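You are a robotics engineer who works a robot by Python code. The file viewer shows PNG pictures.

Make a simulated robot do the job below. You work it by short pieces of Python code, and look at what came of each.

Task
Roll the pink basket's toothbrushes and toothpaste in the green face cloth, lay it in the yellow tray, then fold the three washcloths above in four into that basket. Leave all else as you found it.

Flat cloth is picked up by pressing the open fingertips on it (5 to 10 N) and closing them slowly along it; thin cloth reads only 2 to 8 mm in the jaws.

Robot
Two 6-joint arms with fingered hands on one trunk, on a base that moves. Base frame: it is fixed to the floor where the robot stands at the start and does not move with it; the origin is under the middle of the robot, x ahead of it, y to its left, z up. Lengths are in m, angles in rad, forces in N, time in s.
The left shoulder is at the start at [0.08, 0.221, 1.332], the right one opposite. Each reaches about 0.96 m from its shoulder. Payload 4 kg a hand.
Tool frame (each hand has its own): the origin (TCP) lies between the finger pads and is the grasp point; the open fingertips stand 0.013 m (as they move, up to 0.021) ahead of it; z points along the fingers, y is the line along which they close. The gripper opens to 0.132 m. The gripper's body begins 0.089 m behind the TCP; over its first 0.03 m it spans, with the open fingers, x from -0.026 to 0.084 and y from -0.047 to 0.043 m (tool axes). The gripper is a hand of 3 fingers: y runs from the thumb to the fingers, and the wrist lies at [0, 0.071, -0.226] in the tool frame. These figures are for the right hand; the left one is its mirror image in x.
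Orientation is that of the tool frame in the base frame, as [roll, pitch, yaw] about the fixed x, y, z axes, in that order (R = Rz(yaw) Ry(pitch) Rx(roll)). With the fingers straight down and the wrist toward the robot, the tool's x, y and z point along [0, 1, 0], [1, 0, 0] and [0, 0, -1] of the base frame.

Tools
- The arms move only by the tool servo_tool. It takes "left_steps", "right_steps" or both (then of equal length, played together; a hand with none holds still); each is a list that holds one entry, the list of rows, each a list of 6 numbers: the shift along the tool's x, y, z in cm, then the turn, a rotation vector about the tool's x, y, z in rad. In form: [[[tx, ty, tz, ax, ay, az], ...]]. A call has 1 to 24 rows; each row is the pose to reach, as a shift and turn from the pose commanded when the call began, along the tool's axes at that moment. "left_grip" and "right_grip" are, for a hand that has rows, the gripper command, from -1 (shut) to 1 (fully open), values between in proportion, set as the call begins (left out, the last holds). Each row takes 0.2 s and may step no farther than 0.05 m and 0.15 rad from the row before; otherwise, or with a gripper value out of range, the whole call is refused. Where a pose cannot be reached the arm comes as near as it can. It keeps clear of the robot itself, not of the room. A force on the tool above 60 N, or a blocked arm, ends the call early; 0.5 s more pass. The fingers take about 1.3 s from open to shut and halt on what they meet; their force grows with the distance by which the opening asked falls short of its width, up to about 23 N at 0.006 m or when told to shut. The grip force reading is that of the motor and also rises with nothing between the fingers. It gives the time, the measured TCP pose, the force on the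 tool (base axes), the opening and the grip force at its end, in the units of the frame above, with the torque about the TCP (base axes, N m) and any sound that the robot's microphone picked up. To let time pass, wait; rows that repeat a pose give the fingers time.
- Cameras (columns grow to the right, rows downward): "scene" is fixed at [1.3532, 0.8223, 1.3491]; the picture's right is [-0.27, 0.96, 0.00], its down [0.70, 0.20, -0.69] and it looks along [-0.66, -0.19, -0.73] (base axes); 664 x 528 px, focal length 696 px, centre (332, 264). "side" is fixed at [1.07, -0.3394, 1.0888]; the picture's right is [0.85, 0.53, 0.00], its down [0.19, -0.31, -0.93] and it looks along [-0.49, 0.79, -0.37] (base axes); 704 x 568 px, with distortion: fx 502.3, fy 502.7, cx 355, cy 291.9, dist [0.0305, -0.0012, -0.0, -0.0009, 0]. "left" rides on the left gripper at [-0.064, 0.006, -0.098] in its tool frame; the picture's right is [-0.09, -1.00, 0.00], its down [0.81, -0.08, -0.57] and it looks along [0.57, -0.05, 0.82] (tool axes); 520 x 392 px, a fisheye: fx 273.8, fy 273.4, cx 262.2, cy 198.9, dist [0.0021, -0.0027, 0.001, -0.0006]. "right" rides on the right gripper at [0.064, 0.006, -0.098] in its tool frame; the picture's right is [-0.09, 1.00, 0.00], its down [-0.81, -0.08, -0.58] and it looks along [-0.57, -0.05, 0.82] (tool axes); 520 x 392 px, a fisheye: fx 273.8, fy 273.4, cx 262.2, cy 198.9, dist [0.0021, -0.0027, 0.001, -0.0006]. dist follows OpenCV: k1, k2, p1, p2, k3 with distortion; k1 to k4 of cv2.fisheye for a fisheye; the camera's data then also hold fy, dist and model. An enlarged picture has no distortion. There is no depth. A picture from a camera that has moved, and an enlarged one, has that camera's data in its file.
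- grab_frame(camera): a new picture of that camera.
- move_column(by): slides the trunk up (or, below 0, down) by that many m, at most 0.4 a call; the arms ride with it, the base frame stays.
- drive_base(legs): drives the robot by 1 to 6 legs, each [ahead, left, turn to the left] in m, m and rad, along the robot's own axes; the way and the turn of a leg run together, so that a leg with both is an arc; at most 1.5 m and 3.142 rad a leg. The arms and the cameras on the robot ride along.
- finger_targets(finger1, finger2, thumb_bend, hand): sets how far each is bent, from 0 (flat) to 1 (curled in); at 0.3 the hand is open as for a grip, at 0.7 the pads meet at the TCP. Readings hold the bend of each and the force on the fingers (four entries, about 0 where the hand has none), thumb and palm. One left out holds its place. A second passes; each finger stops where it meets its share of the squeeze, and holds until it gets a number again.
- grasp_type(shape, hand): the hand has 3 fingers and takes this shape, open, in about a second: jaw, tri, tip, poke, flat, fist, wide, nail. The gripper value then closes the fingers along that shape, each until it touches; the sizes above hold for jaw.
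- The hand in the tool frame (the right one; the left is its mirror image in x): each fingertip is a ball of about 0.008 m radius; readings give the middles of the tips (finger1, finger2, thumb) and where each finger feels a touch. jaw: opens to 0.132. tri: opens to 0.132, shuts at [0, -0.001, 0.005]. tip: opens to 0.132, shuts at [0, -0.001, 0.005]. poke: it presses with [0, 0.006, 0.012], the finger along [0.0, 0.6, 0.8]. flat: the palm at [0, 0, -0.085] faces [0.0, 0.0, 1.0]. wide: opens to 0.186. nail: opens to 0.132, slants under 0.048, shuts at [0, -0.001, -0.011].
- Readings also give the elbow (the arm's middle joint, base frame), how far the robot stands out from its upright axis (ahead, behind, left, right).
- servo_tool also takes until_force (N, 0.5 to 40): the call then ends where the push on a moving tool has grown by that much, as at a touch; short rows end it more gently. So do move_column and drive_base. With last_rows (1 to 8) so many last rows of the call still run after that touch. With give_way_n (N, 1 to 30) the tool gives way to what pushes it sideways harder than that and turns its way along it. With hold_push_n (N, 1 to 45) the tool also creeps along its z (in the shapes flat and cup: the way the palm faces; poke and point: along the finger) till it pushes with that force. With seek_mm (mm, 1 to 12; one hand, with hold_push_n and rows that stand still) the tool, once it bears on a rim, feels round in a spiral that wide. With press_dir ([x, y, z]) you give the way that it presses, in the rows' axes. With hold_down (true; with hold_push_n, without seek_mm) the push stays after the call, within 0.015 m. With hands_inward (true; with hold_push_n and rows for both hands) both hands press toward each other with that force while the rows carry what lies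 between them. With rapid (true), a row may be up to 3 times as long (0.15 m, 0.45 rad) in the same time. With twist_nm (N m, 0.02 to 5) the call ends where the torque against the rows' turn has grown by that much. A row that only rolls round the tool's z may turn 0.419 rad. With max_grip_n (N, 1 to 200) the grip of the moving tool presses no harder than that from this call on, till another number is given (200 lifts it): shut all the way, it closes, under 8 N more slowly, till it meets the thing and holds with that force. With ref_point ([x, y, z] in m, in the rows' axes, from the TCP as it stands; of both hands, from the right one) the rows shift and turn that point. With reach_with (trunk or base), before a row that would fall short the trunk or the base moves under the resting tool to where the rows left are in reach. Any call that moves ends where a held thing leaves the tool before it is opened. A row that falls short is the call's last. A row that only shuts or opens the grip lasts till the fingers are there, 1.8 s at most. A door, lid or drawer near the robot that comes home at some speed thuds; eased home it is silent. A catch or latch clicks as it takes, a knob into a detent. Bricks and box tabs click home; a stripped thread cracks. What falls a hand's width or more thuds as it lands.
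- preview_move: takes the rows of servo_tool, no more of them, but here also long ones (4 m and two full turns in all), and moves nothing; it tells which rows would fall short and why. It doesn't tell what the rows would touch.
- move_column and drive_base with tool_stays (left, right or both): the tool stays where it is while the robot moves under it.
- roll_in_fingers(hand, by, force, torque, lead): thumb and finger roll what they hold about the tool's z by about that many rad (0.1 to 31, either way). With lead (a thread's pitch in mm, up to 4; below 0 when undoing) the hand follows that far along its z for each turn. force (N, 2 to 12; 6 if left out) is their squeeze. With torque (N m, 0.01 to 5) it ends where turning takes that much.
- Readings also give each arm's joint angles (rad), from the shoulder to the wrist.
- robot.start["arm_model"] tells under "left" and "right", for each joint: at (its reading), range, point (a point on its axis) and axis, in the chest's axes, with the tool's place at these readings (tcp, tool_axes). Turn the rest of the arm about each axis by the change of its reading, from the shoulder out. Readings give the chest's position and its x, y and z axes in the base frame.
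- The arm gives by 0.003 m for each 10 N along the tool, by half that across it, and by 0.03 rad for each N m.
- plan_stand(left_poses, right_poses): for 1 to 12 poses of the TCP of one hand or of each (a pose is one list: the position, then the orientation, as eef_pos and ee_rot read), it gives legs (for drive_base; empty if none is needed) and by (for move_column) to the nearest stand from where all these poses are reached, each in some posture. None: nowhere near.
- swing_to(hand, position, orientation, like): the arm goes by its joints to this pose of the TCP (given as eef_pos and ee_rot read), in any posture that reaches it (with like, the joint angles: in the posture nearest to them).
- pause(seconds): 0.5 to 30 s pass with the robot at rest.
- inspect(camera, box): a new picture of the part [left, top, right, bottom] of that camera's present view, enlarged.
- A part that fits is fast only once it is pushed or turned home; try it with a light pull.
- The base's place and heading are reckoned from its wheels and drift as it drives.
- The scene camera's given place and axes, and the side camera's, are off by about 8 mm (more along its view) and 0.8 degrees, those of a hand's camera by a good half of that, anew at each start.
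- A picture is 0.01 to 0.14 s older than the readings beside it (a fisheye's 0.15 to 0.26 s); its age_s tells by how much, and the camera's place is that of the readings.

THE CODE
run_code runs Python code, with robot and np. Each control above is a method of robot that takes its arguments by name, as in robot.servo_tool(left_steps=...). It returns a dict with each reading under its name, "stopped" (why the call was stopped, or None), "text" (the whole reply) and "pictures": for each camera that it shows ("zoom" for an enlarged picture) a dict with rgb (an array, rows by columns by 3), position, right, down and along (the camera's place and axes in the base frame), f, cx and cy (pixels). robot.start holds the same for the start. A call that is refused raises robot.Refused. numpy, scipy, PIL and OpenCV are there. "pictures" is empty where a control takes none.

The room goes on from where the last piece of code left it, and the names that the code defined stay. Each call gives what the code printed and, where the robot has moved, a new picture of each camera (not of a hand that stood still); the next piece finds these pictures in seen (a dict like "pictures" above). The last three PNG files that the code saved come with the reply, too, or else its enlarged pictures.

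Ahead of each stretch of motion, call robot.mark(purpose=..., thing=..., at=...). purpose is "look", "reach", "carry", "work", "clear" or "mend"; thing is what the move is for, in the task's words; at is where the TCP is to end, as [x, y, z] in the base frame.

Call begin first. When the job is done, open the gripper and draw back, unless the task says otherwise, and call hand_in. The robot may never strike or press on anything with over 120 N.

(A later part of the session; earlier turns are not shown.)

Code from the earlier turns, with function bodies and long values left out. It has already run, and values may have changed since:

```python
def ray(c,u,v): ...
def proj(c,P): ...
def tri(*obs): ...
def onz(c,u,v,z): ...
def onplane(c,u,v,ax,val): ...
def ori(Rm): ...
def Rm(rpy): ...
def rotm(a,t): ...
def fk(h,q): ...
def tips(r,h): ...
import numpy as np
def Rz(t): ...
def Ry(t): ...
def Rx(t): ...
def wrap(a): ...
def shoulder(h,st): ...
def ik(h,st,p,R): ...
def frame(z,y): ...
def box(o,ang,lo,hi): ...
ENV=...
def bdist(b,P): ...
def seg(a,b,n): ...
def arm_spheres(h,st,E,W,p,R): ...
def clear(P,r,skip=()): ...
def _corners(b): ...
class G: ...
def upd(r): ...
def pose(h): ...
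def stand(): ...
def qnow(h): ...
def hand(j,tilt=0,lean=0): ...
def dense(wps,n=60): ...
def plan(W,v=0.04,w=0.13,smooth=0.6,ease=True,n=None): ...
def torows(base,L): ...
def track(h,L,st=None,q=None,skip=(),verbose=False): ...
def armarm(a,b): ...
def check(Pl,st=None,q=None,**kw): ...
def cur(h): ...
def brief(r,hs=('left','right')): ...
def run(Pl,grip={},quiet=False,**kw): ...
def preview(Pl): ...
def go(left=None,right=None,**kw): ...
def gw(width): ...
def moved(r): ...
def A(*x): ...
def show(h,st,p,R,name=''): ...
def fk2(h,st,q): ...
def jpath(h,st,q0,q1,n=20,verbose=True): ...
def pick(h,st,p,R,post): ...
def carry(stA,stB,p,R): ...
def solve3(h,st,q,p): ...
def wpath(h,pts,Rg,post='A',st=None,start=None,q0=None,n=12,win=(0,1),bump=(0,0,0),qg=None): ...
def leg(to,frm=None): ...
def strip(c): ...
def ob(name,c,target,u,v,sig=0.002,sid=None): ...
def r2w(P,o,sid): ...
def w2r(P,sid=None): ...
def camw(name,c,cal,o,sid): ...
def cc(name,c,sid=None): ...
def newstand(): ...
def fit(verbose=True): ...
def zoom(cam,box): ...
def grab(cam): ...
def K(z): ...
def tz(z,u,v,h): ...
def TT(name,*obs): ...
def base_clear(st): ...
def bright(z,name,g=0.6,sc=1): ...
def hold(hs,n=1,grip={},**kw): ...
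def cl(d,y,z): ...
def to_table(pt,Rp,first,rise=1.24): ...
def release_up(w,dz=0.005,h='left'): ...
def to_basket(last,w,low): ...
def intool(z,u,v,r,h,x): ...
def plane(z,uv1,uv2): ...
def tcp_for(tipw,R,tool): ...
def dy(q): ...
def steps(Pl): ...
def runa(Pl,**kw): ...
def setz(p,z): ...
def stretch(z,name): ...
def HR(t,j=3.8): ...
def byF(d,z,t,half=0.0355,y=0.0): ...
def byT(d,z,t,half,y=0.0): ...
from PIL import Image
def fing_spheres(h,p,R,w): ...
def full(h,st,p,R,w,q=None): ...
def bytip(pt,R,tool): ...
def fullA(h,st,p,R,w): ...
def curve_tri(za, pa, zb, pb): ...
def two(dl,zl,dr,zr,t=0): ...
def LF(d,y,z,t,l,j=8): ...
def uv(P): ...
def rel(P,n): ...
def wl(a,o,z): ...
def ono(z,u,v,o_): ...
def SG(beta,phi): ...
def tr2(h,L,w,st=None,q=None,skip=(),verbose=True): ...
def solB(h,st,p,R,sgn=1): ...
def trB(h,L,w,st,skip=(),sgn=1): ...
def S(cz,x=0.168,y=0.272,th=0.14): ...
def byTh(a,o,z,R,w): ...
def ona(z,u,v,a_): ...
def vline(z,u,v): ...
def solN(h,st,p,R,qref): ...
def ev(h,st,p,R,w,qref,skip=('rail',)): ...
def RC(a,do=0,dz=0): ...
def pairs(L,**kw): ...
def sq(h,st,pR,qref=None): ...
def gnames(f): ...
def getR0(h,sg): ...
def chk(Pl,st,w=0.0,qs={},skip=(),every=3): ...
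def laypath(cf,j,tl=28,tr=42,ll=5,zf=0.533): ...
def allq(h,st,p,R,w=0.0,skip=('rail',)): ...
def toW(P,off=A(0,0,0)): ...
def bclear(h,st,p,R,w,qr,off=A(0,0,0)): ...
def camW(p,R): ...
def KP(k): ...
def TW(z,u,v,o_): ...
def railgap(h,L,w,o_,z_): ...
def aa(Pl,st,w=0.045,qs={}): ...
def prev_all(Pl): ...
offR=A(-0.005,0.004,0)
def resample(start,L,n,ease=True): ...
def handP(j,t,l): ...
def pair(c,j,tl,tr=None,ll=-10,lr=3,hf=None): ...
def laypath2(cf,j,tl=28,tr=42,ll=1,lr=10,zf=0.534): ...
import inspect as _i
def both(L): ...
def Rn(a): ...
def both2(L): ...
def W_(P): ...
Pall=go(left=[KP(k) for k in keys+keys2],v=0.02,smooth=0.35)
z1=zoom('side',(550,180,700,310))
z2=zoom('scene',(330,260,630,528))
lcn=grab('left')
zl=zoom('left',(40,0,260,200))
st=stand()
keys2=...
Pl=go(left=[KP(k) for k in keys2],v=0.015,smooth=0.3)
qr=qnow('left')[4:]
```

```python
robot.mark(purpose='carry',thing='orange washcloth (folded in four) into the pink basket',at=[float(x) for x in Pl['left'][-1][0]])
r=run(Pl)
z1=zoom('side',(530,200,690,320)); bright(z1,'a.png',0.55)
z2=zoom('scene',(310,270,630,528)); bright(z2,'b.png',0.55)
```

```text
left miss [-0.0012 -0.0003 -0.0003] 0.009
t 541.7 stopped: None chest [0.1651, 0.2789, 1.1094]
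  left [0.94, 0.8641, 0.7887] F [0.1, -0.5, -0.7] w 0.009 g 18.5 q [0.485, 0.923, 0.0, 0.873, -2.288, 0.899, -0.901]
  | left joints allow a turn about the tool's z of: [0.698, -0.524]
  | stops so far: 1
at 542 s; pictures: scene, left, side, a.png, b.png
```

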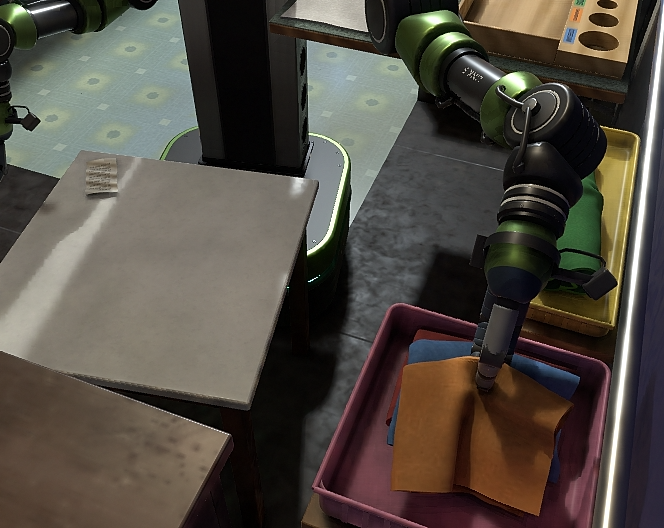

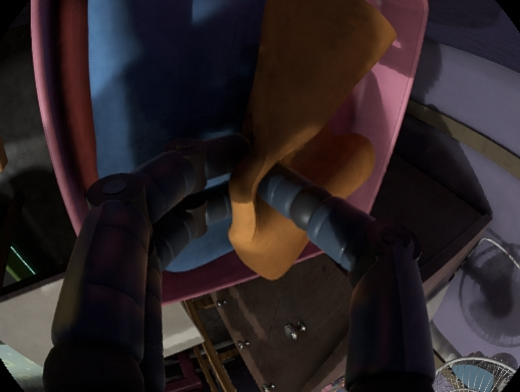

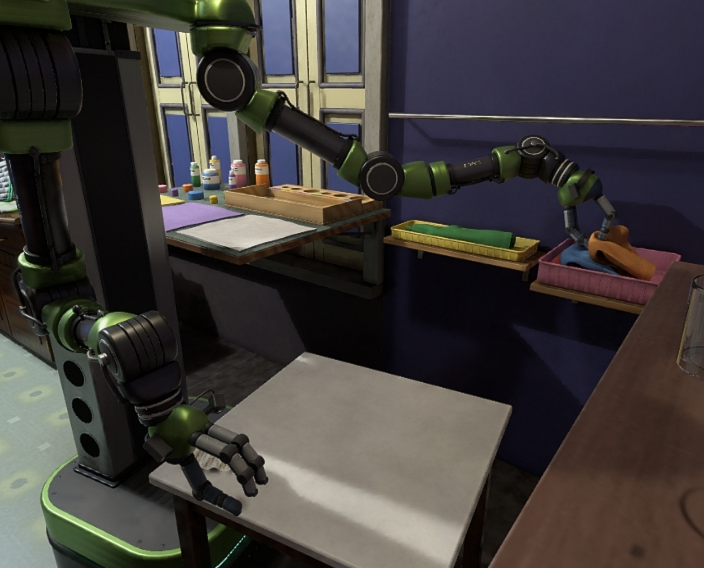

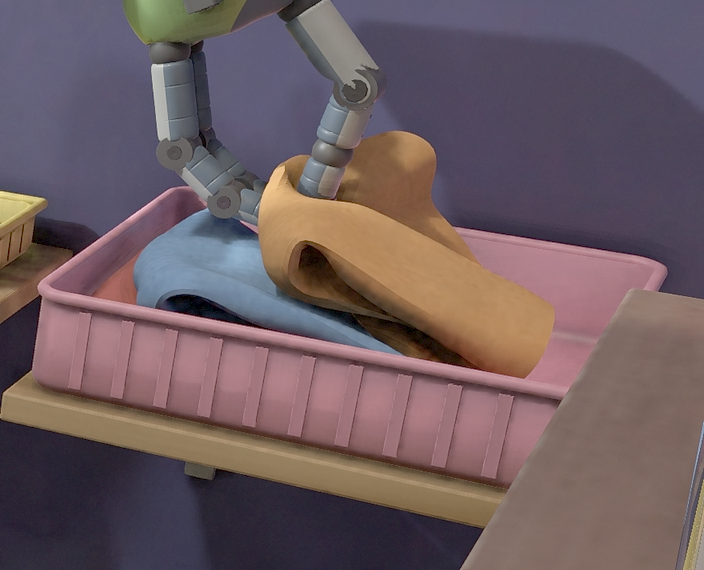

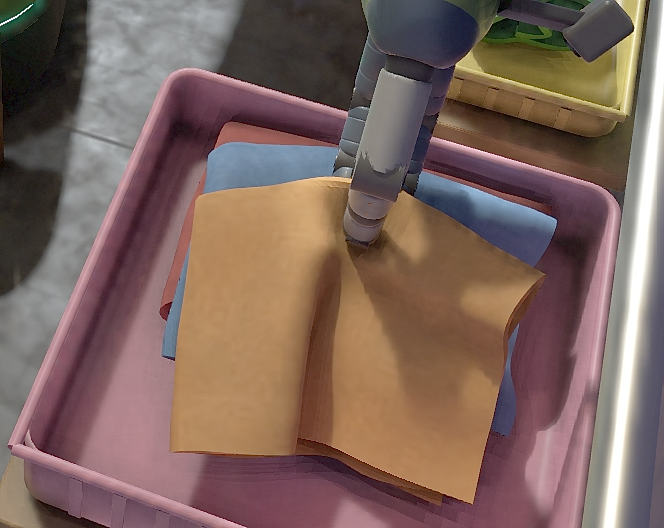

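```python
st=stand()
rel=[(-0.004,0,0.0,29),(-0.011,0,0.002,29),(-0.02,0.001,0.007,29),(-0.028,0.005,0.016,29),(-0.033,0.014,0.029,30),(-0.033,0.027,0.043,31),(-0.030,0.04,0.055,32)]
Pl={'left':[KP((0.13+a_,0.14+o_,0.789+z_,-5,t_)) for a_,o_,z_,t_ in rel]}
print(steps(Pl)); chk(Pl,st,w=0.045,skip=('basket',))
qr=qnow('left')[4:]
print([bclear('left',st,p,R,0.045,qr,offR) for p,R in Pl['left']])
for p,R in Pl['left']:
    Pf,rf=fing_spheres('left',p,R,0.045); Q=toW(Pf,offR); i=np.argmin(Q[:,2]-rf); print(np.round(Q[i],3),rf[i])
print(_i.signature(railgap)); print(prev_all(Pl))
```

```text
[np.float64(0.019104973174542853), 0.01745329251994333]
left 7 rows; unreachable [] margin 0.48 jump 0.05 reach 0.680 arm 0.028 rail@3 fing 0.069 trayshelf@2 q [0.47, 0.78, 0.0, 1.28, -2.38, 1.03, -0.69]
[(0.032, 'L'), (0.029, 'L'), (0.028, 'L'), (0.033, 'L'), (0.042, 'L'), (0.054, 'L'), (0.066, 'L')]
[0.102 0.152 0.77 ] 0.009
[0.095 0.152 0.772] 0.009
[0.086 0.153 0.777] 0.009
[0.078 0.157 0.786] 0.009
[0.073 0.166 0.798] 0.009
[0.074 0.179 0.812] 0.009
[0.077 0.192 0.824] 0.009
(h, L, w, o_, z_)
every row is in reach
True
at 542 s; pictures: scene, side
```

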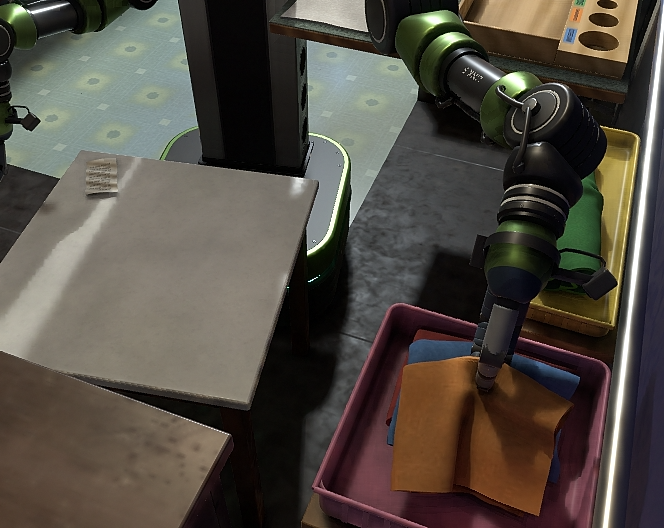

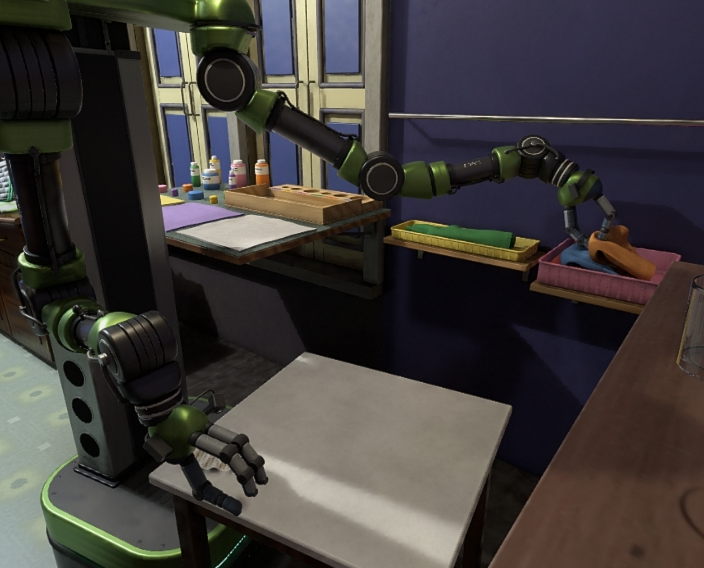

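```python
Pl={'left':[KP((0.13+a_,0.14+o_,0.789+z_+0.003,-5,t_)) for a_,o_,z_,t_ in rel]}
robot.mark(purpose='clear',thing='orange washcloth',at=[float(x) for x in Pl['left'][-1][0]])
r=run(Pl,grip={'left':gw(0.045)},max_grip_n=200)
z1=zoom('side',(530,200,690,320)); bright(z1,'a.png',0.55)
z2=zoom('scene',(310,270,630,528)); bright(z2,'b.png',0.55)
```

```text
left miss [ 0.0007  0.0006 -0.0004] 0.006
t 544.3 stopped: None chest [0.1648, 0.2788, 1.1094]
  left [0.9083, 0.828, 0.8466] F [-0.2, 0.1, 0.6] w 0.045 g 0.1 q [0.473, 0.78, 0.0, 1.293, -2.389, 1.04, -0.677]
  | left joints allow a turn about the tool's z of: [2.094, -0.524]
  | stops so far: 1
at 544 s; pictures: scene, left, side, a.png, b.png
```

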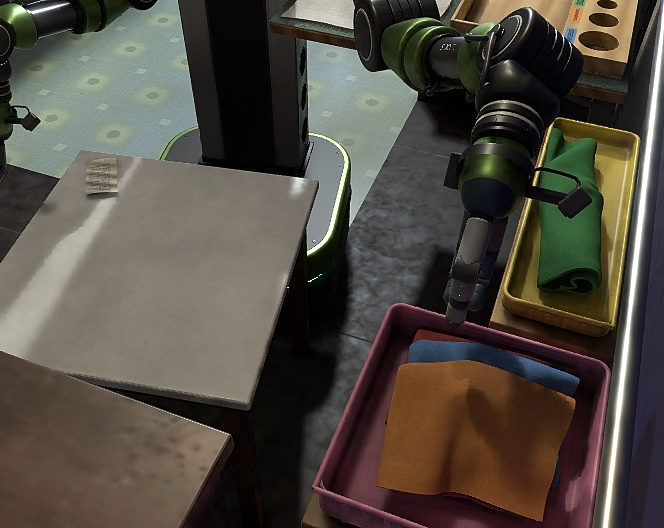

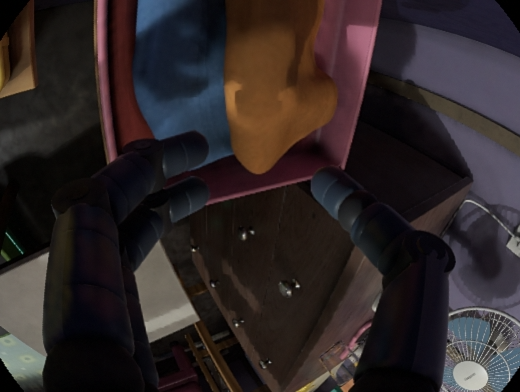

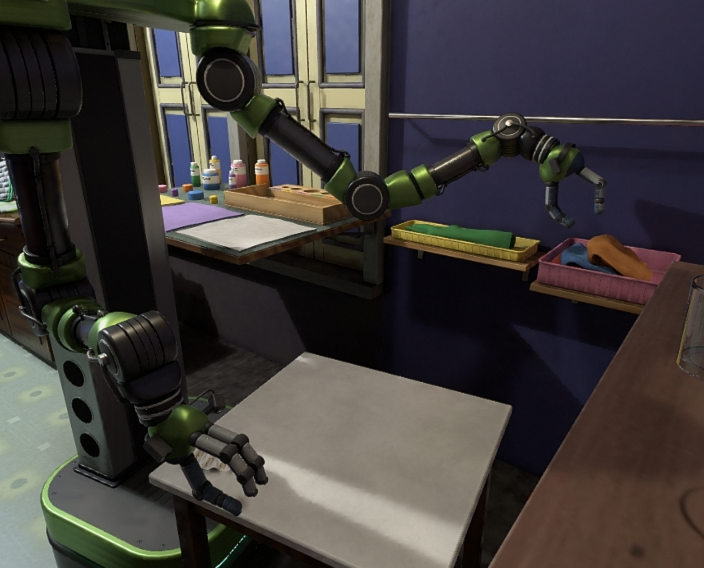

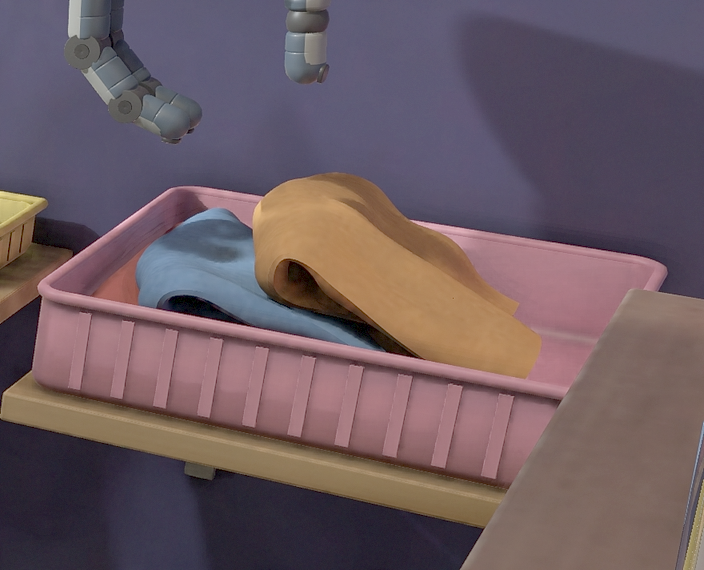

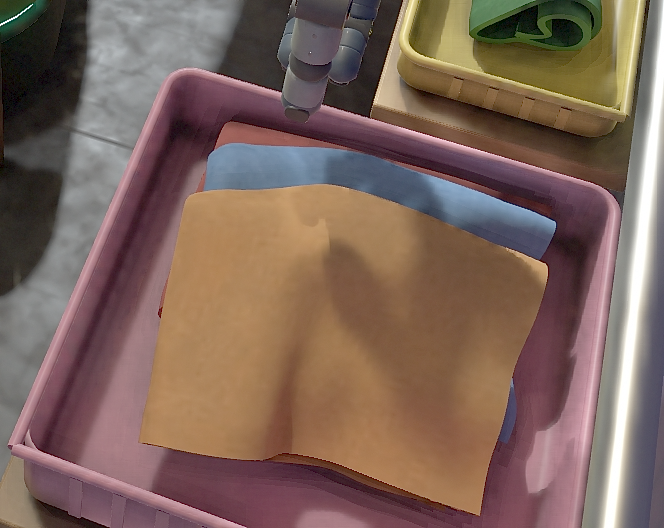

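```python
za=zoom('side',(575,225,660,295)); bright(za,'a.png',0.55)
zb=zoom('scene',(365,340,595,525)); bright(zb,'b.png',0.55)
lcn=grab('left'); zl=zoom('left',(100,0,380,210)); bright(zl,'c.png',0.45)
for nm,a_,b_ in [('ridge front',(280,255),(190,197)),('hem front',(541,338),(141,442)),('hem wall',(517,300),(481,515))]:
    P=TT(nm,(z1,*a_),(z2,*b_)); print('    ',W_(P))
for o_ in (0.12,0.14,0.16): print(TW(z1,330,173,o_),TW(z1,255,225,o_))
```

```text
ridge front [0.9477 0.7813 0.7782] 0.0003
     [0.139 0.219 0.778]
hem front [1.0616 0.7862 0.7551] 0.0035
     [0.252 0.203 0.755]
hem wall [1.0443 0.9375 0.7296] 0.0007
     [0.22  0.054 0.73 ]
[0.135, 0.12, 0.796] [0.105, 0.12, 0.764]
[0.139, 0.14, 0.801] [0.109, 0.14, 0.769]
[0.142, 0.16, 0.806] [0.113, 0.16, 0.775]
at 544 s; pictures: a.png, b.png, c.png
```

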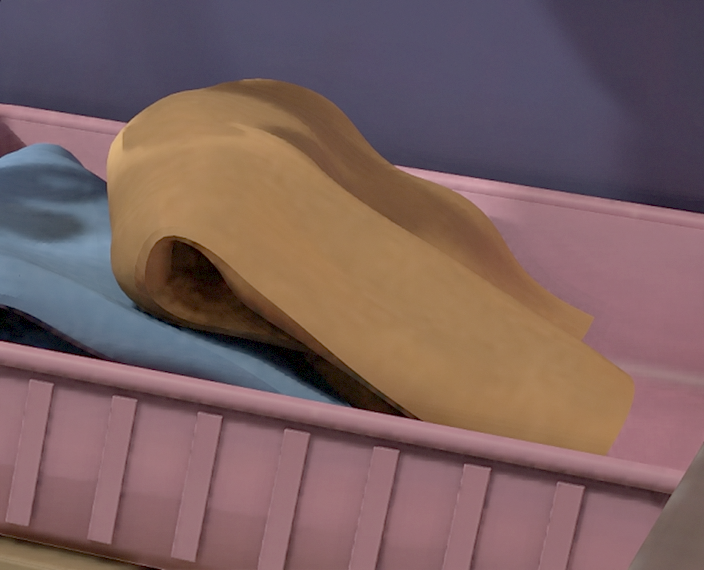

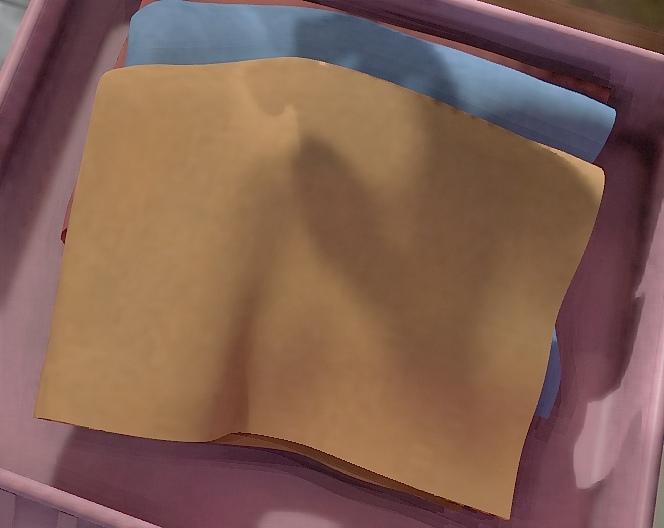

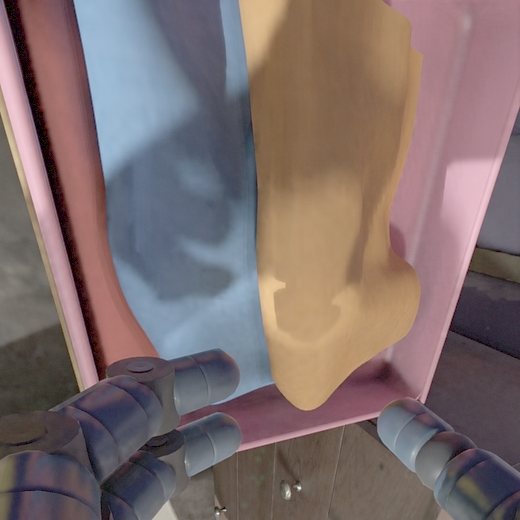

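```python
st=stand(); G.cmd={}
for ln in (0,6,-6):
    ks=[(0.13,0.165,0.84,0,26,ln*0.6),(0.15,0.148,0.822,2,21,ln),(0.145,0.145,0.795,2,18,ln),(0.134,0.145,0.768,2,15,ln)]
    Pl=go(left=[KP(k) for k in ks],v=0.018,smooth=0.35)
    print(ln,len(Pl['left']),steps(Pl)); chk(Pl,st,w=0.006,skip=('basket',))
    qr=qnow('left')[4:]
    print([bclear('left',st,p,R,0.006,qr,offR) for p,R in Pl['left'][::2]], np.round(toW(np.array([Pl['left'][-1][0]-0.2*Pl['left'][-1][1][:,2]]),offR),3))
```

```text
0 9 [np.float64(0.016024644780318786), 0.06373517163914974]
left 9 rows; unreachable [] margin 0.26 jump 0.07 reach 0.707 arm 0.030 rail@4 fing 0.093 trayshelf@8 q [0.42, 1.08, 0.0, 0.61, -2.61, 0.86, -0.67]
[(0.084, 'L'), (0.089, 'L'), (0.083, 'L'), (0.058, 'L'), (0.043, 'L')] [[0.083 0.152 0.961]]
6 9 [np.float64(0.016024644780318786), 0.07217161901011702]
left 9 rows; unreachable [] margin 0.15 jump 0.10 reach 0.697 arm 0.047 rail@0 fing 0.094 trayshelf@8 q [0.39, 1.02, 0.0, 0.72, -2.72, 0.86, -0.65]
[(0.084, 'L'), (0.089, 'L'), (0.083, 'L'), (0.059, 'L'), (0.044, 'L')] [[0.085 0.172 0.96 ]]
-6 9 [np.float64(0.016024644780318786), 0.06875405458782846]
left 9 rows; unreachable [] margin 0.36 jump 0.05 reach 0.717 arm 0.012 rail@4 fing 0.092 trayshelf@8 q [0.44, 1.16, 0.0, 0.43, -2.48, 0.84, -0.72]
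[(0.084, 'L'), (0.088, 'L'), (0.082, 'L'), (0.057, 'L'), (0.042, 'L')] [[0.08  0.132 0.96 ]]
at 544 s; pictures: none, as the robot has not moved
```

```python
ks=[(0.128,0.166,0.84,0,26,0.5),(0.148,0.149,0.825,2,21,1),(0.147,0.146,0.808,2,19,1)]
Pl=go(left=[KP(k) for k in ks],v=0.016,smooth=0.35)
Pp={'left':[KP((0.147-0.013*f,0.146-0.001*f,0.808-0.043*f,2,19-4*f,1)) for f in np.linspace(0,1,10)[1:]]}
Pa={'left':Pl['left']+Pp['left']}
chk(Pa,st,w=0.006,skip=('basket',))
if prev_all(Pa):
    robot.mark(purpose='work',thing='orange washcloth (pat the fold flat)',at=[float(x) for x in Pp['left'][-1][0]])
    r=run(Pl,grip={'left':gw(0.006)})
    r=run(Pp,until_force=4); G.cmd={}
    print(W_(cur('left')[0]-offR))
    z1=zoom('side',(530,200,690,320)); bright(z1,'a.png',0.55)
    z2=zoom('scene',(310,270,630,528)); bright(z2,'b.png',0.55)
```

```text
left 16 rows; unreachable [] margin 0.24 jump 0.07 reach 0.706 arm 0.033 rail@6 fing 0.092 trayshelf@15 q [0.41, 1.06, 0.0, 0.63, -2.62, 0.85, -0.67]
every row is in reach
  left miss [-0.0008 -0.0012 -0.0013] 0.004
t 546.1 stopped: None chest [0.1651, 0.2788, 1.1094]
  left [0.9568, 0.8556, 0.8067] F [-0.3, 0.0, -0.3] w 0.0053 g 0.0 q [0.41, 1.054, 0.0, 0.749, -2.616, 0.899, -0.628]
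  | left joints allow a turn about the tool's z of: [0.524, -0.175]
  | stops so far: 1
  left miss [ 0.0008 -0.0015  0.0054] 0.008
t 548.7 stopped: stopped in row 9 (left hand): the force on the tool changed by as much as was asked; the commanded pose now lies on the row's line, as far along as the tool got chest [0.1646, 0.2784, 1.1094]
  left [0.9456, 0.8575, 0.7704] F [0.4, -0.9, 4.1] w 0.0063 g 0.0 q [0.414, 1.051, 0.0, 0.674, -2.627, 0.88, -0.651]
  | left joints allow a turn about the tool's z of: [0.349, -0.175]
  | stops so far: 1
  | stopped in row 9 (left hand): the force on the tool changed by as much as was asked; the commanded pose now lies on the row's line, as far along as the tool got
[0.135 0.146 0.77 ]
at 549 s; pictures: scene, left, side, a.png, b.png
```

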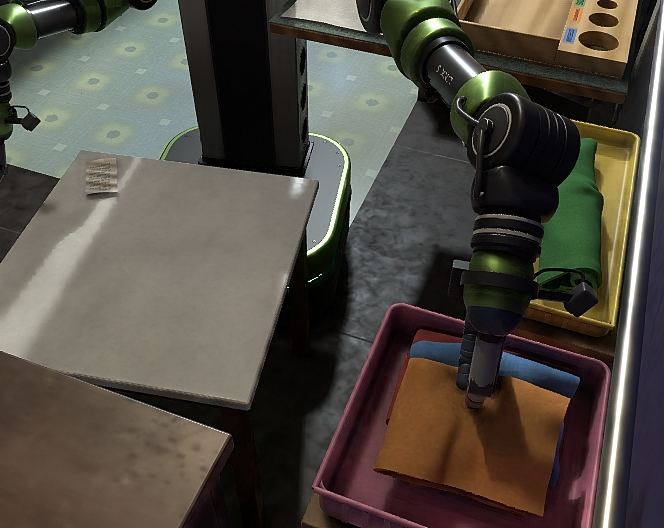

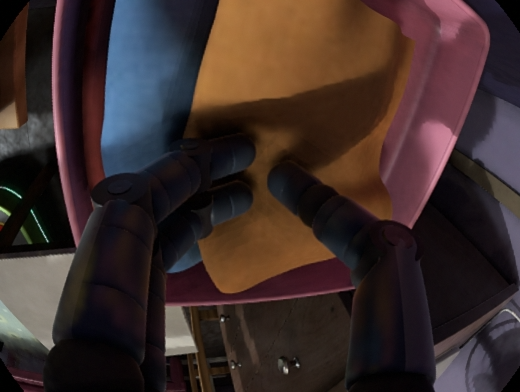

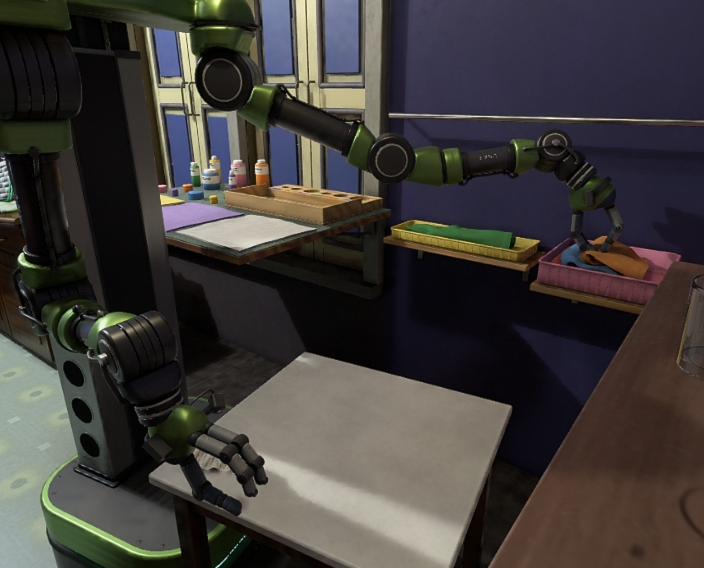

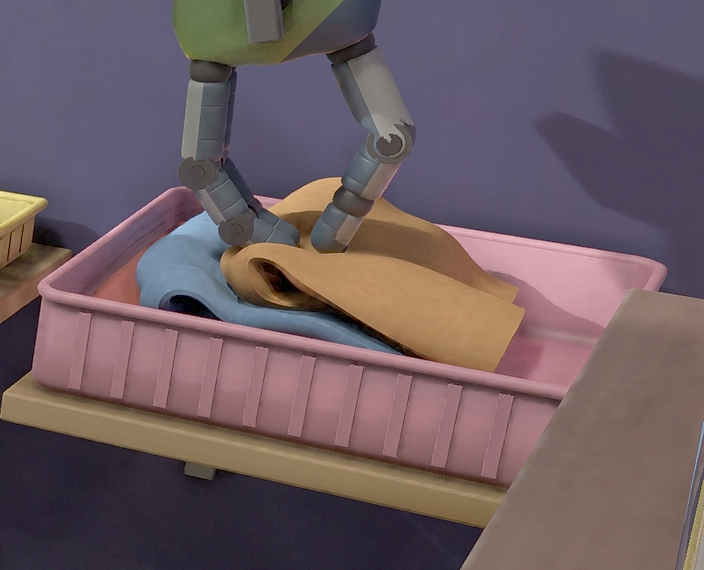

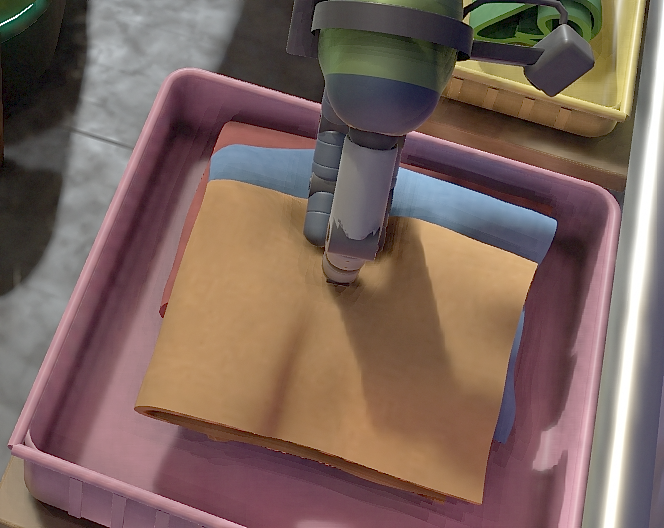

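```python
ks=[(0.135,0.146,0.785,2,16,1),(0.133,0.152,0.81,2,19,1),(0.125,0.175,0.84,1,24,0.5)]
Pl=go(left=[KP(k) for k in ks],v=0.016,smooth=0.35)
chk(Pl,stand(),w=0.03,skip=('basket',))
if prev_all(Pl):
    robot.mark(purpose='clear',thing='orange washcloth',at=[float(x) for x in Pl['left'][-1][0]])
    r=run(Pl)
    z1=zoom('side',(530,200,690,320)); bright(z1,'a.png',0.55)
    z2=zoom('scene',(310,270,630,528)); bright(z2,'b.png',0.55)
```

```text
left 7 rows; unreachable [] margin 0.23 jump 0.03 reach 0.702 arm 0.037 rail@1 fing 0.093 trayshelf@0 q [0.41, 0.9, 0.0, 1.12, -2.61, 1.01, -0.54]
every row is in reach
  left miss [-0.0019  0.001  -0.0016] 0.005
t 550.8 stopped: None chest [0.165, 0.2788, 1.1094]
  left [0.9311, 0.831, 0.8384] F [0.4, -0.8, -0.4] w 0.0058 g 0.0 q [0.41, 0.892, 0.0, 1.127, -2.616, 1.023, -0.543]
  | left joints allow a turn about the tool's z of: [1.222, -0.175]
  | stops so far: 1
at 551 s; pictures: scene, left, side, a.png, b.png
```

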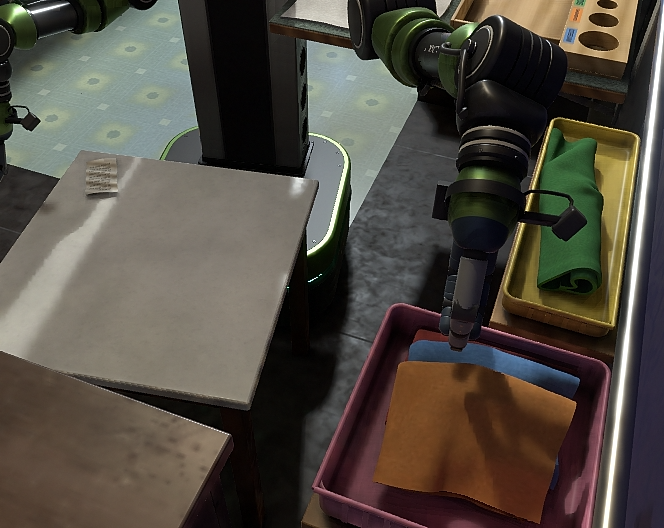

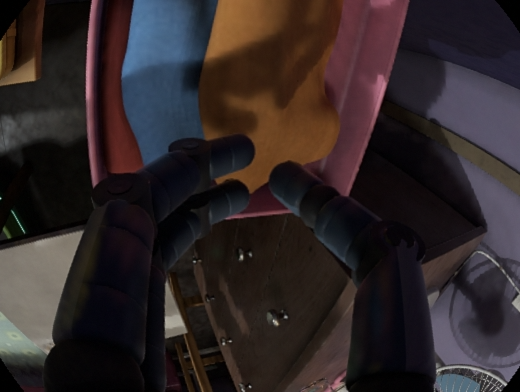

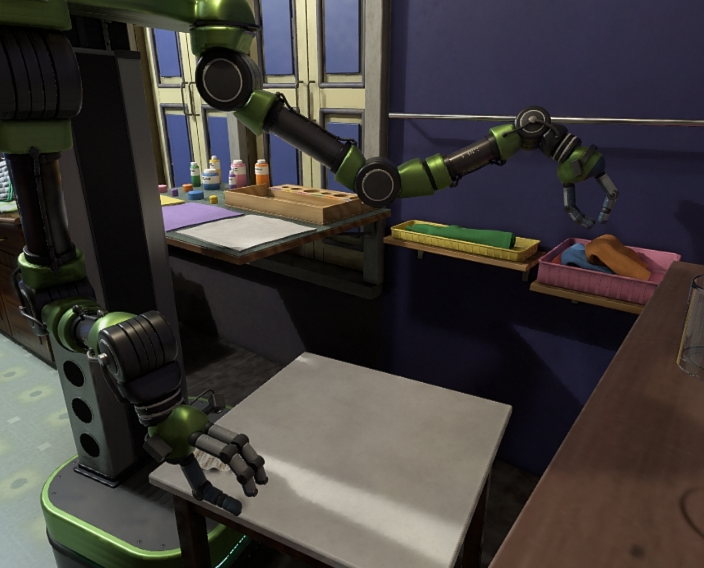

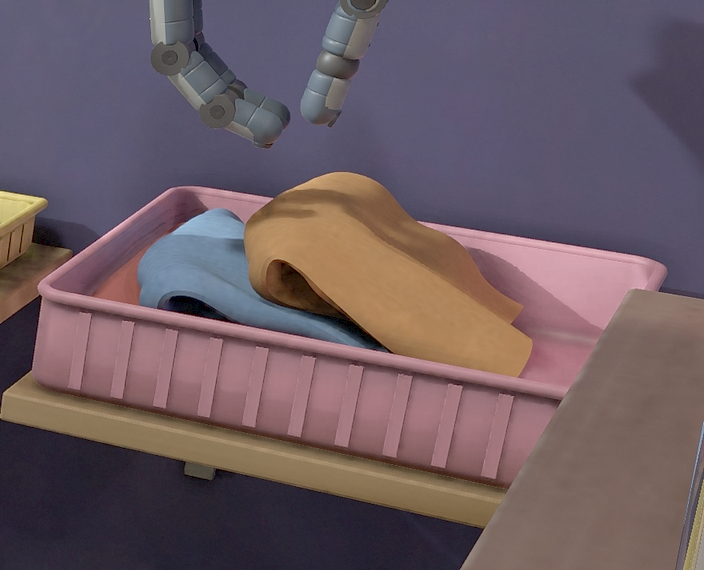

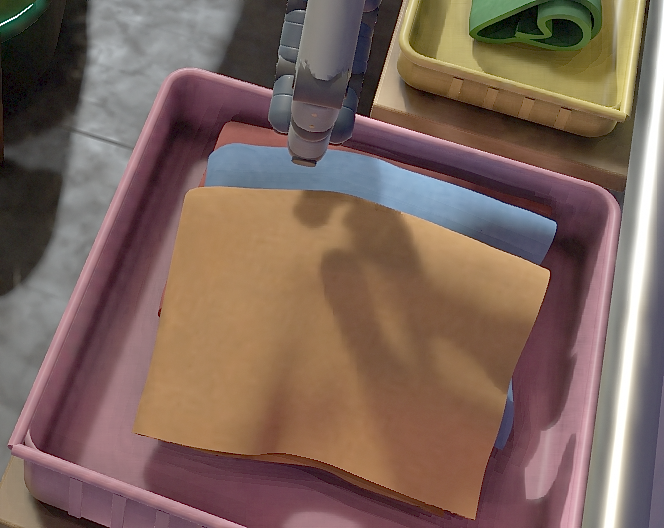

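```python
for nm,a_,b_ in [('ridge wall',(345,173),(544,283)),('ridge wall2',(345,173),(548,272)),('ridge front',(277,258),(186,200)),('hem front',(531,340),(136,433)),('hem wall',(521,305),(476,518))]:
    P=TT(nm,(z1,*a_),(z2,*b_)); print('    ',W_(P))
for o_ in (0.06,0.10,0.14): print(TW(z1,345,173,o_),TW(z1,300,188,o_),TW(z1,246,225,o_))
za=zoom('side',(575,225,660,295)); bright(za,'a.png',0.5)
zb=zoom('scene',(365,440,565,528)); bright(zb,'b.png',0.45)
zl=zoom('left',(80,0,400,230)); bright(zl,'c.png',0.45)
```

```text
ridge wall [0.9533 0.9475 0.7816] 0.0008
     [0.129 0.053 0.782]
ridge wall2 [0.9511 0.9481 0.7831] 0.0035
     [0.127 0.052 0.783]
ridge front [0.9476 0.7797 0.7765] 0.0012
     [0.139 0.22  0.776]
hem front [1.0579 0.7831 0.7544] 0.0034
     [0.248 0.206 0.754]
hem wall [1.0461 0.9357 0.7281] 0.0002
     [0.222 0.056 0.728]
[0.131, 0.06, 0.783] [0.111, 0.06, 0.772] [0.088, 0.06, 0.747]
[0.138, 0.1, 0.793] [0.119, 0.1, 0.782] [0.096, 0.1, 0.758]
[0.145, 0.14, 0.802] [0.126, 0.14, 0.792] [0.105, 0.14, 0.769]
at 551 s; pictures: a.png, b.png, c.png
```

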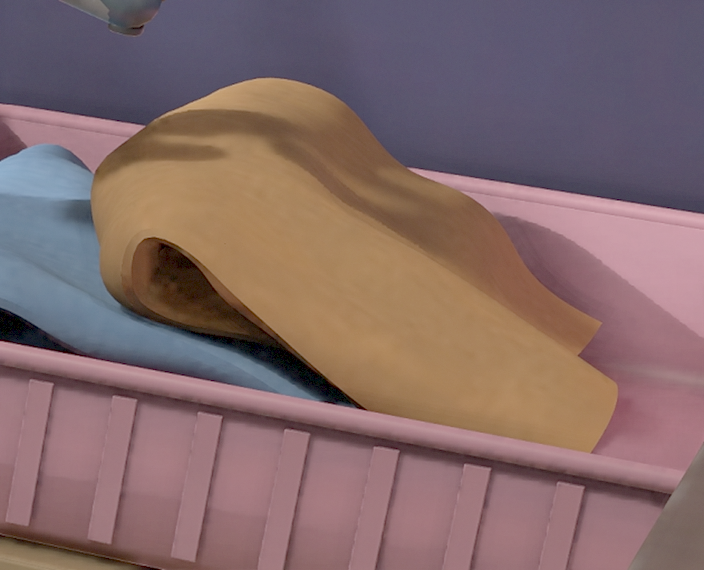

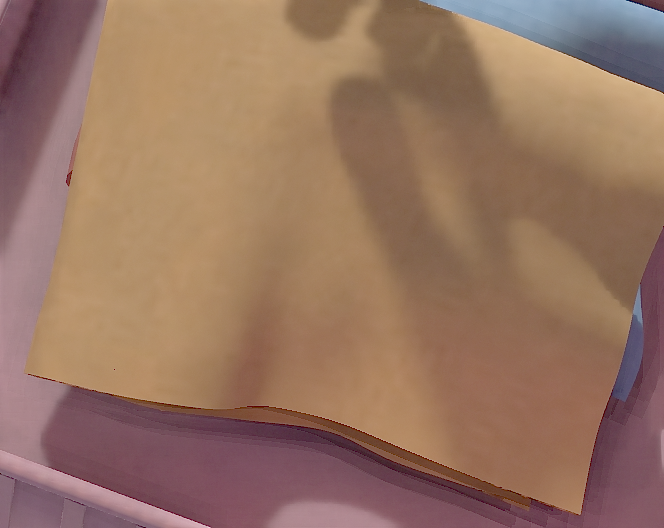

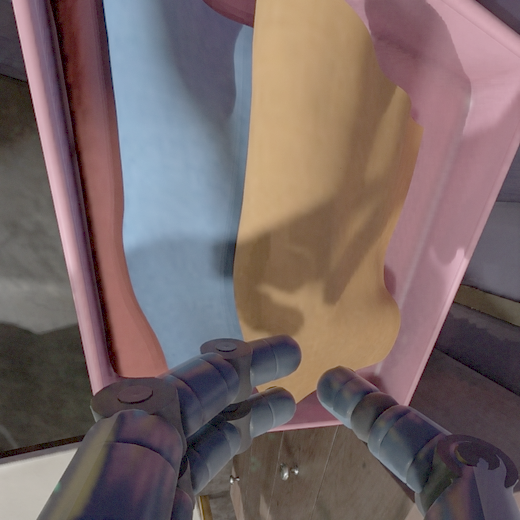

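```python
zb=zoom('scene',(365,465,465,528)); bright(zb,'a.png',0.4)
zc=zoom('scene',(455,470,555,528)); bright(zc,'b.png',0.4)
zl=zoom('left',(150,0,420,60)); bright(zl,'c.png',0.4)
```

```text
at 551 s; pictures: a.png, b.png, c.png
```

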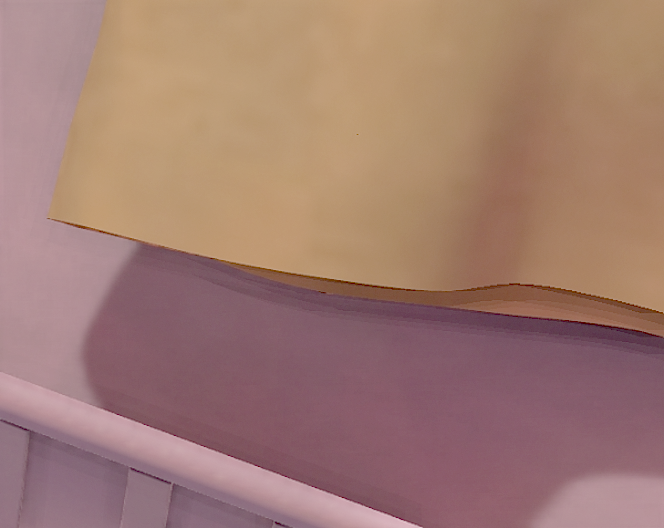

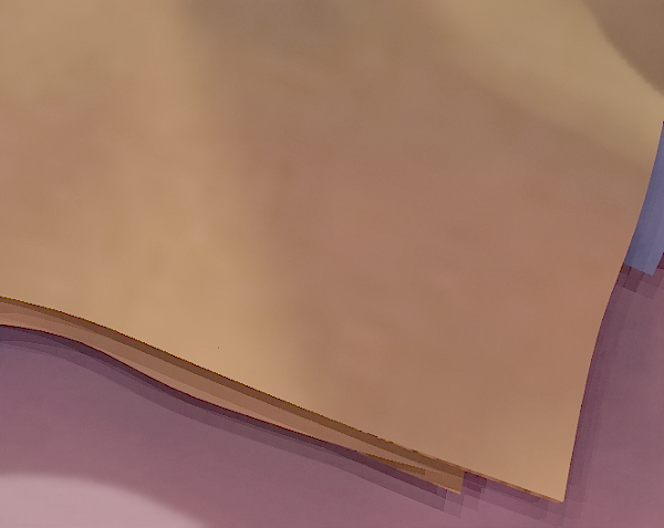

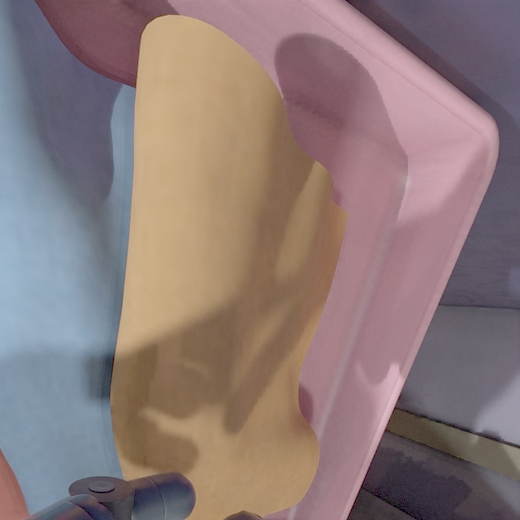

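```python
st=stand(); G.cmd={}
pl,Rl=cur('left'); pr,Rr=cur('right')
endL=KP((0.02,0.42,0.95,-10,34))
Pl=plan({'left':[(pl,Rl),KP((0.10,0.25,0.885,-3,28)),endL],'right':[(pr,Rr),(pr+A(-0.005,-0.01,0.06),Rr),(pr+A(-0.02,-0.04,0.15),Rr)]},n=12)
print(steps(Pl)); chk(Pl,st,w=0.132); print(min(aa(Pl,st)[0]))
qr=qnow('left')[4:]
print([bclear('left',st,p,R,0.132,qr,offR) for p,R in Pl['left'][::2]])
for p,R in Pl['left'][:5]:
    Pf,rf=fing_spheres('left',p,R,0.132); Q=toW(Pf,offR); i=np.argmin(Q[:,2]-rf); print(np.round(Q[i],3),rf[i])
ok=prev_all(Pl)
```

```text
[np.float64(0.02742718414136899), 0.0302765449578365]
left 12 rows; unreachable [] margin 0.17 jump 0.05 reach 0.637 arm 0.065 rail@0 fing 0.051 basket@0 q [0.18, 0.56, 0.0, 2.11, -2.69, 1.42, -0.21]
right 12 rows; unreachable [10, 11] margin 0.01 jump 0.06 reach 0.405 arm 0.134 table@0 fing 0.055 table@0 q [0.49, -0.22, 0.0, 2.47, 0.14, -2.0, -0.46]
Traceback (most recent call last):
  File "code275", line 5, in <module>
    print(steps(Pl)); chk(Pl,st,w=0.132); print(min(aa(Pl,st)[0]))
                                                    ~~^^^^^^^
  File "code205", line 6, in aa
    p_,R_=Pl[h][i]; s=solN(h,st,p_,R_,qr[h]); qr[h]=s[0][4:]
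                                                    ~^^^
TypeError: 'NoneType' object is not subscriptable
at 551 s; pictures: none, as the robot has not moved
```

```python
Pl=plan({'left':[(pl,Rl),KP((0.10,0.25,0.885,-3,29)),KP((0.04,0.42,0.95,-8,39))],'right':[(pr,Rr),(pr+A(0.0,-0.012,0.05),hand(187,-62,1)),(pr+A(0.0,-0.04,0.11),hand(186,-69,1))]},n=11)
print(steps(Pl)); chk(Pl,st,w=0.132); print(min(aa(Pl,st)[0]))
for p,R in Pl['left'][:4]:
    Pf,rf=fing_spheres('left',p,R,0.132); Q=toW(Pf,offR); i=np.argmin(Q[:,2]-rf); print(np.round(Q[i],3),rf[i])
ok=prev_all(Pl)
```

```text
[np.float64(0.02953717039811453), 0.03685897672487576]
left 11 rows; unreachable [] margin 0.14 jump 0.05 reach 0.636 arm 0.059 desk@10 fing 0.051 basket@0 q [0.16, 0.53, 0.0, 2.09, -2.72, 1.28, -0.21]
right 11 rows; unreachable [] margin 0.19 jump 0.02 reach 0.406 arm 0.131 table@0 fing 0.054 table@0 q [0.54, -0.36, 0.0, 2.37, 0.23, -1.56, -0.49]
(0.328, 0, 1)
[0.056 0.204 0.81 ] 0.009
[0.049 0.227 0.823] 0.009
[0.042 0.251 0.836] 0.009
[0.034 0.251 0.847] 0.009
every row is in reach
at 551 s; pictures: scene, side
```

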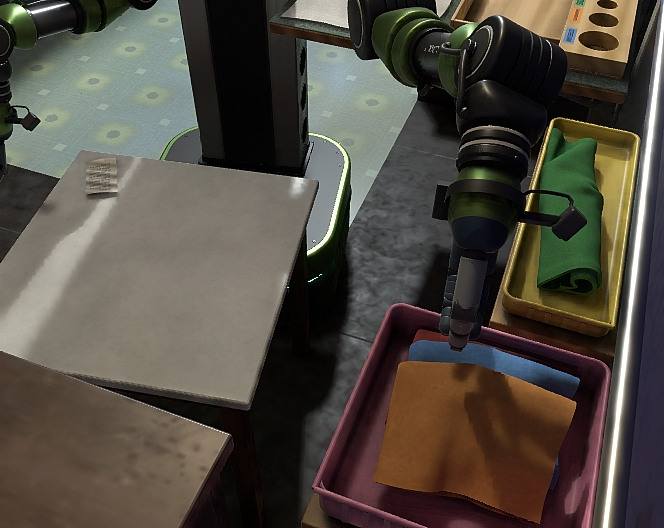

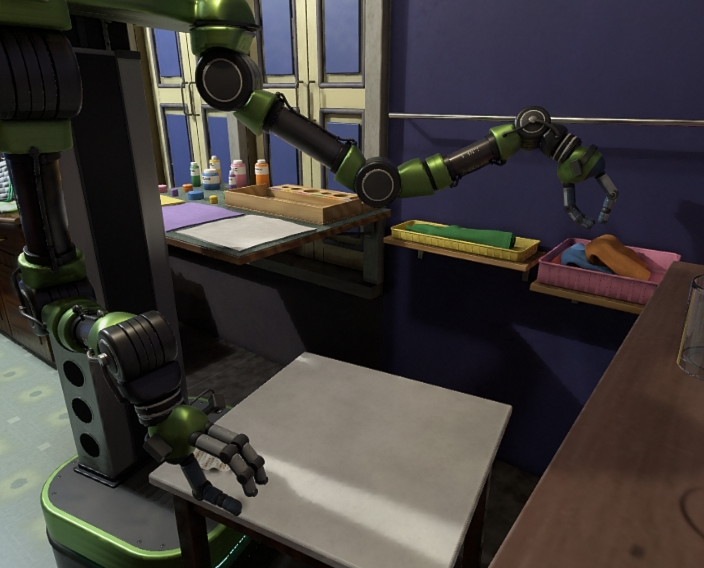

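```python
Pl=plan({'left':[(pl,Rl),KP((0.115,0.25,0.89,-3,30)),KP((0.09,0.40,0.98,-8,42))],'right':[(pr,Rr),(pr+A(0.0,-0.012,0.05),hand(187,-62,1)),(pr+A(0.0,-0.04,0.11),hand(186,-69,1))]},n=11)
chk(Pl,st,w=0.132)
qr=qnow('left')[4:]
Es=[solN('left',st,p,R,qr)[2] for p,R in Pl['left']]
print(np.round(Es[0],3),np.round(Es[5],3),np.round(Es[-1],3))
sdn=grab('side'); scn=grab('scene')
P=TT('box corner',(sdn,379,197),(scn,627,66)); 
dmin=min(np.linalg.norm(E[:2]-A(0.33,0.68)) for E in Es); print(dmin)
ok=prev_all(Pl)
print(ENV.keys() if isinstance(ENV,dict) else [e[0] for e in ENV])
print(np.round(onz(scn,449,33,0.80),3),np.round(onz(scn,627,66,0.80),3))
```

```text
left 11 rows; unreachable [] margin 0.17 jump 0.03 reach 0.638 arm 0.065 rail@0 fing 0.052 basket@0 q [0.17, 0.65, 0.0, 1.92, -2.69, 1.19, -0.24]
right 11 rows; unreachable [] margin 0.19 jump 0.02 reach 0.406 arm 0.131 table@0 fing 0.054 table@0 q [0.54, -0.36, 0.0, 2.37, 0.23, -1.56, -0.49]
[0.491 0.66  0.897] [0.472 0.615 0.851] [0.467 0.578 0.834]
box corner [0.3153 0.9983 0.7911] 0.0062
0.15551528297703204
every row is in reach
dict_keys(['desk', 'organizer', 'bottles', 'window', 'wall', 'table', 'legNL', 'legNR', 'counter', 'trayshelf', 'basket', 'rail', 'rack', 'bracket'])
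[0.32  0.724 0.8  ] [0.346 0.994 0.8  ]
at 551 s; pictures: scene, side
```

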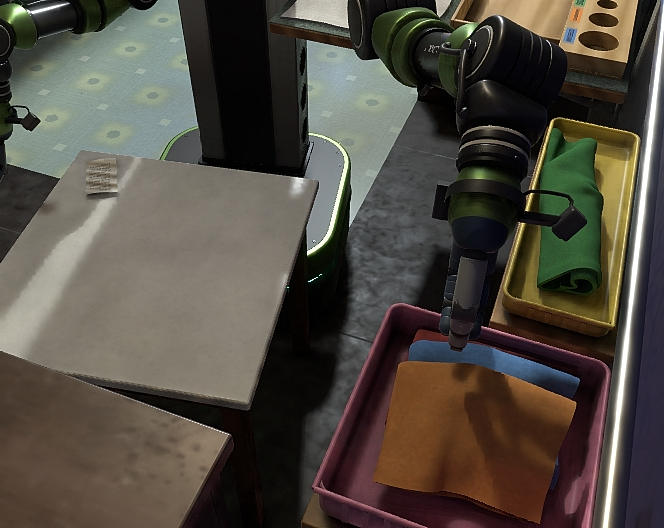

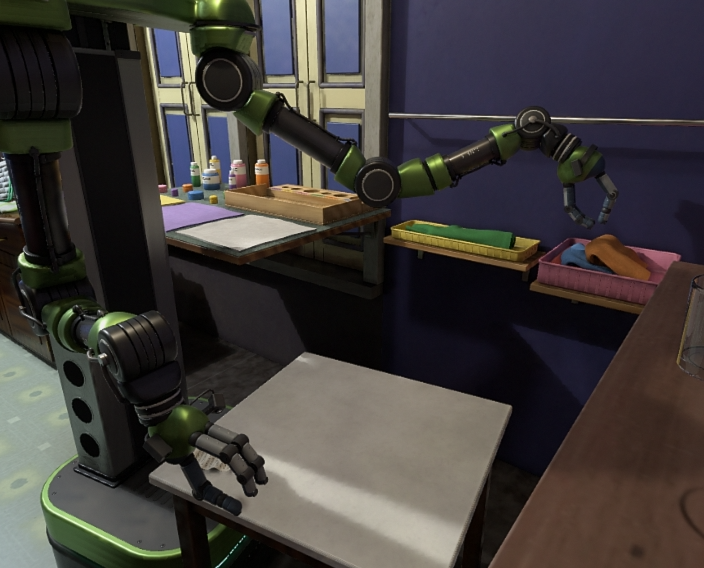

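```python
robot.mark(purpose='clear',thing='pink basket and washcloths',at=[float(x) for x in Pl['left'][-1][0]])
r=run(Pl,grip={'left':1,'right':1})
s0_=robot.start['pictures']
sc1=grab('scene'); sd1_=grab('side')
Image.fromarray(np.hstack([s0_['scene']['rgb'],sc1['rgb']])).save('a.png')
Image.fromarray(np.hstack([s0_['side']['rgb'],sd1_['rgb']])).save('b.png')
z2=zoom('scene',(300,100,664,528)); bright(z2,'c.png',0.6)
```

```text
left miss [ 0.0003 -0.0007 -0.0008] 0.006
  right miss [-0.001   0.0005 -0.0004] 0.008
t 553.5 stopped: None chest [0.1647, 0.2782, 1.1094]
  left [0.8773, 0.6086, 0.9792] F [0.6, 0.1, 0.6] w 0.1319 g 0.0 q [0.169, 0.646, 0.0, 1.923, -2.697, 1.182, -0.234]
  right [0.6605, -0.0098, 0.7094] F [0.0, 0.3, 0.5] w 0.1315 g 0.0 q [0.539, -0.361, 0.0, 2.368, 0.237, -1.553, -0.494]
  | left joints allow a turn about the tool's z of: [1.571, -0.175]
  | right joints allow a turn about the tool's z of: [2.269, -0.349]
  | stops so far: 1
at 553 s; pictures: scene, right, left, side, a.png, b.png, c.png
```

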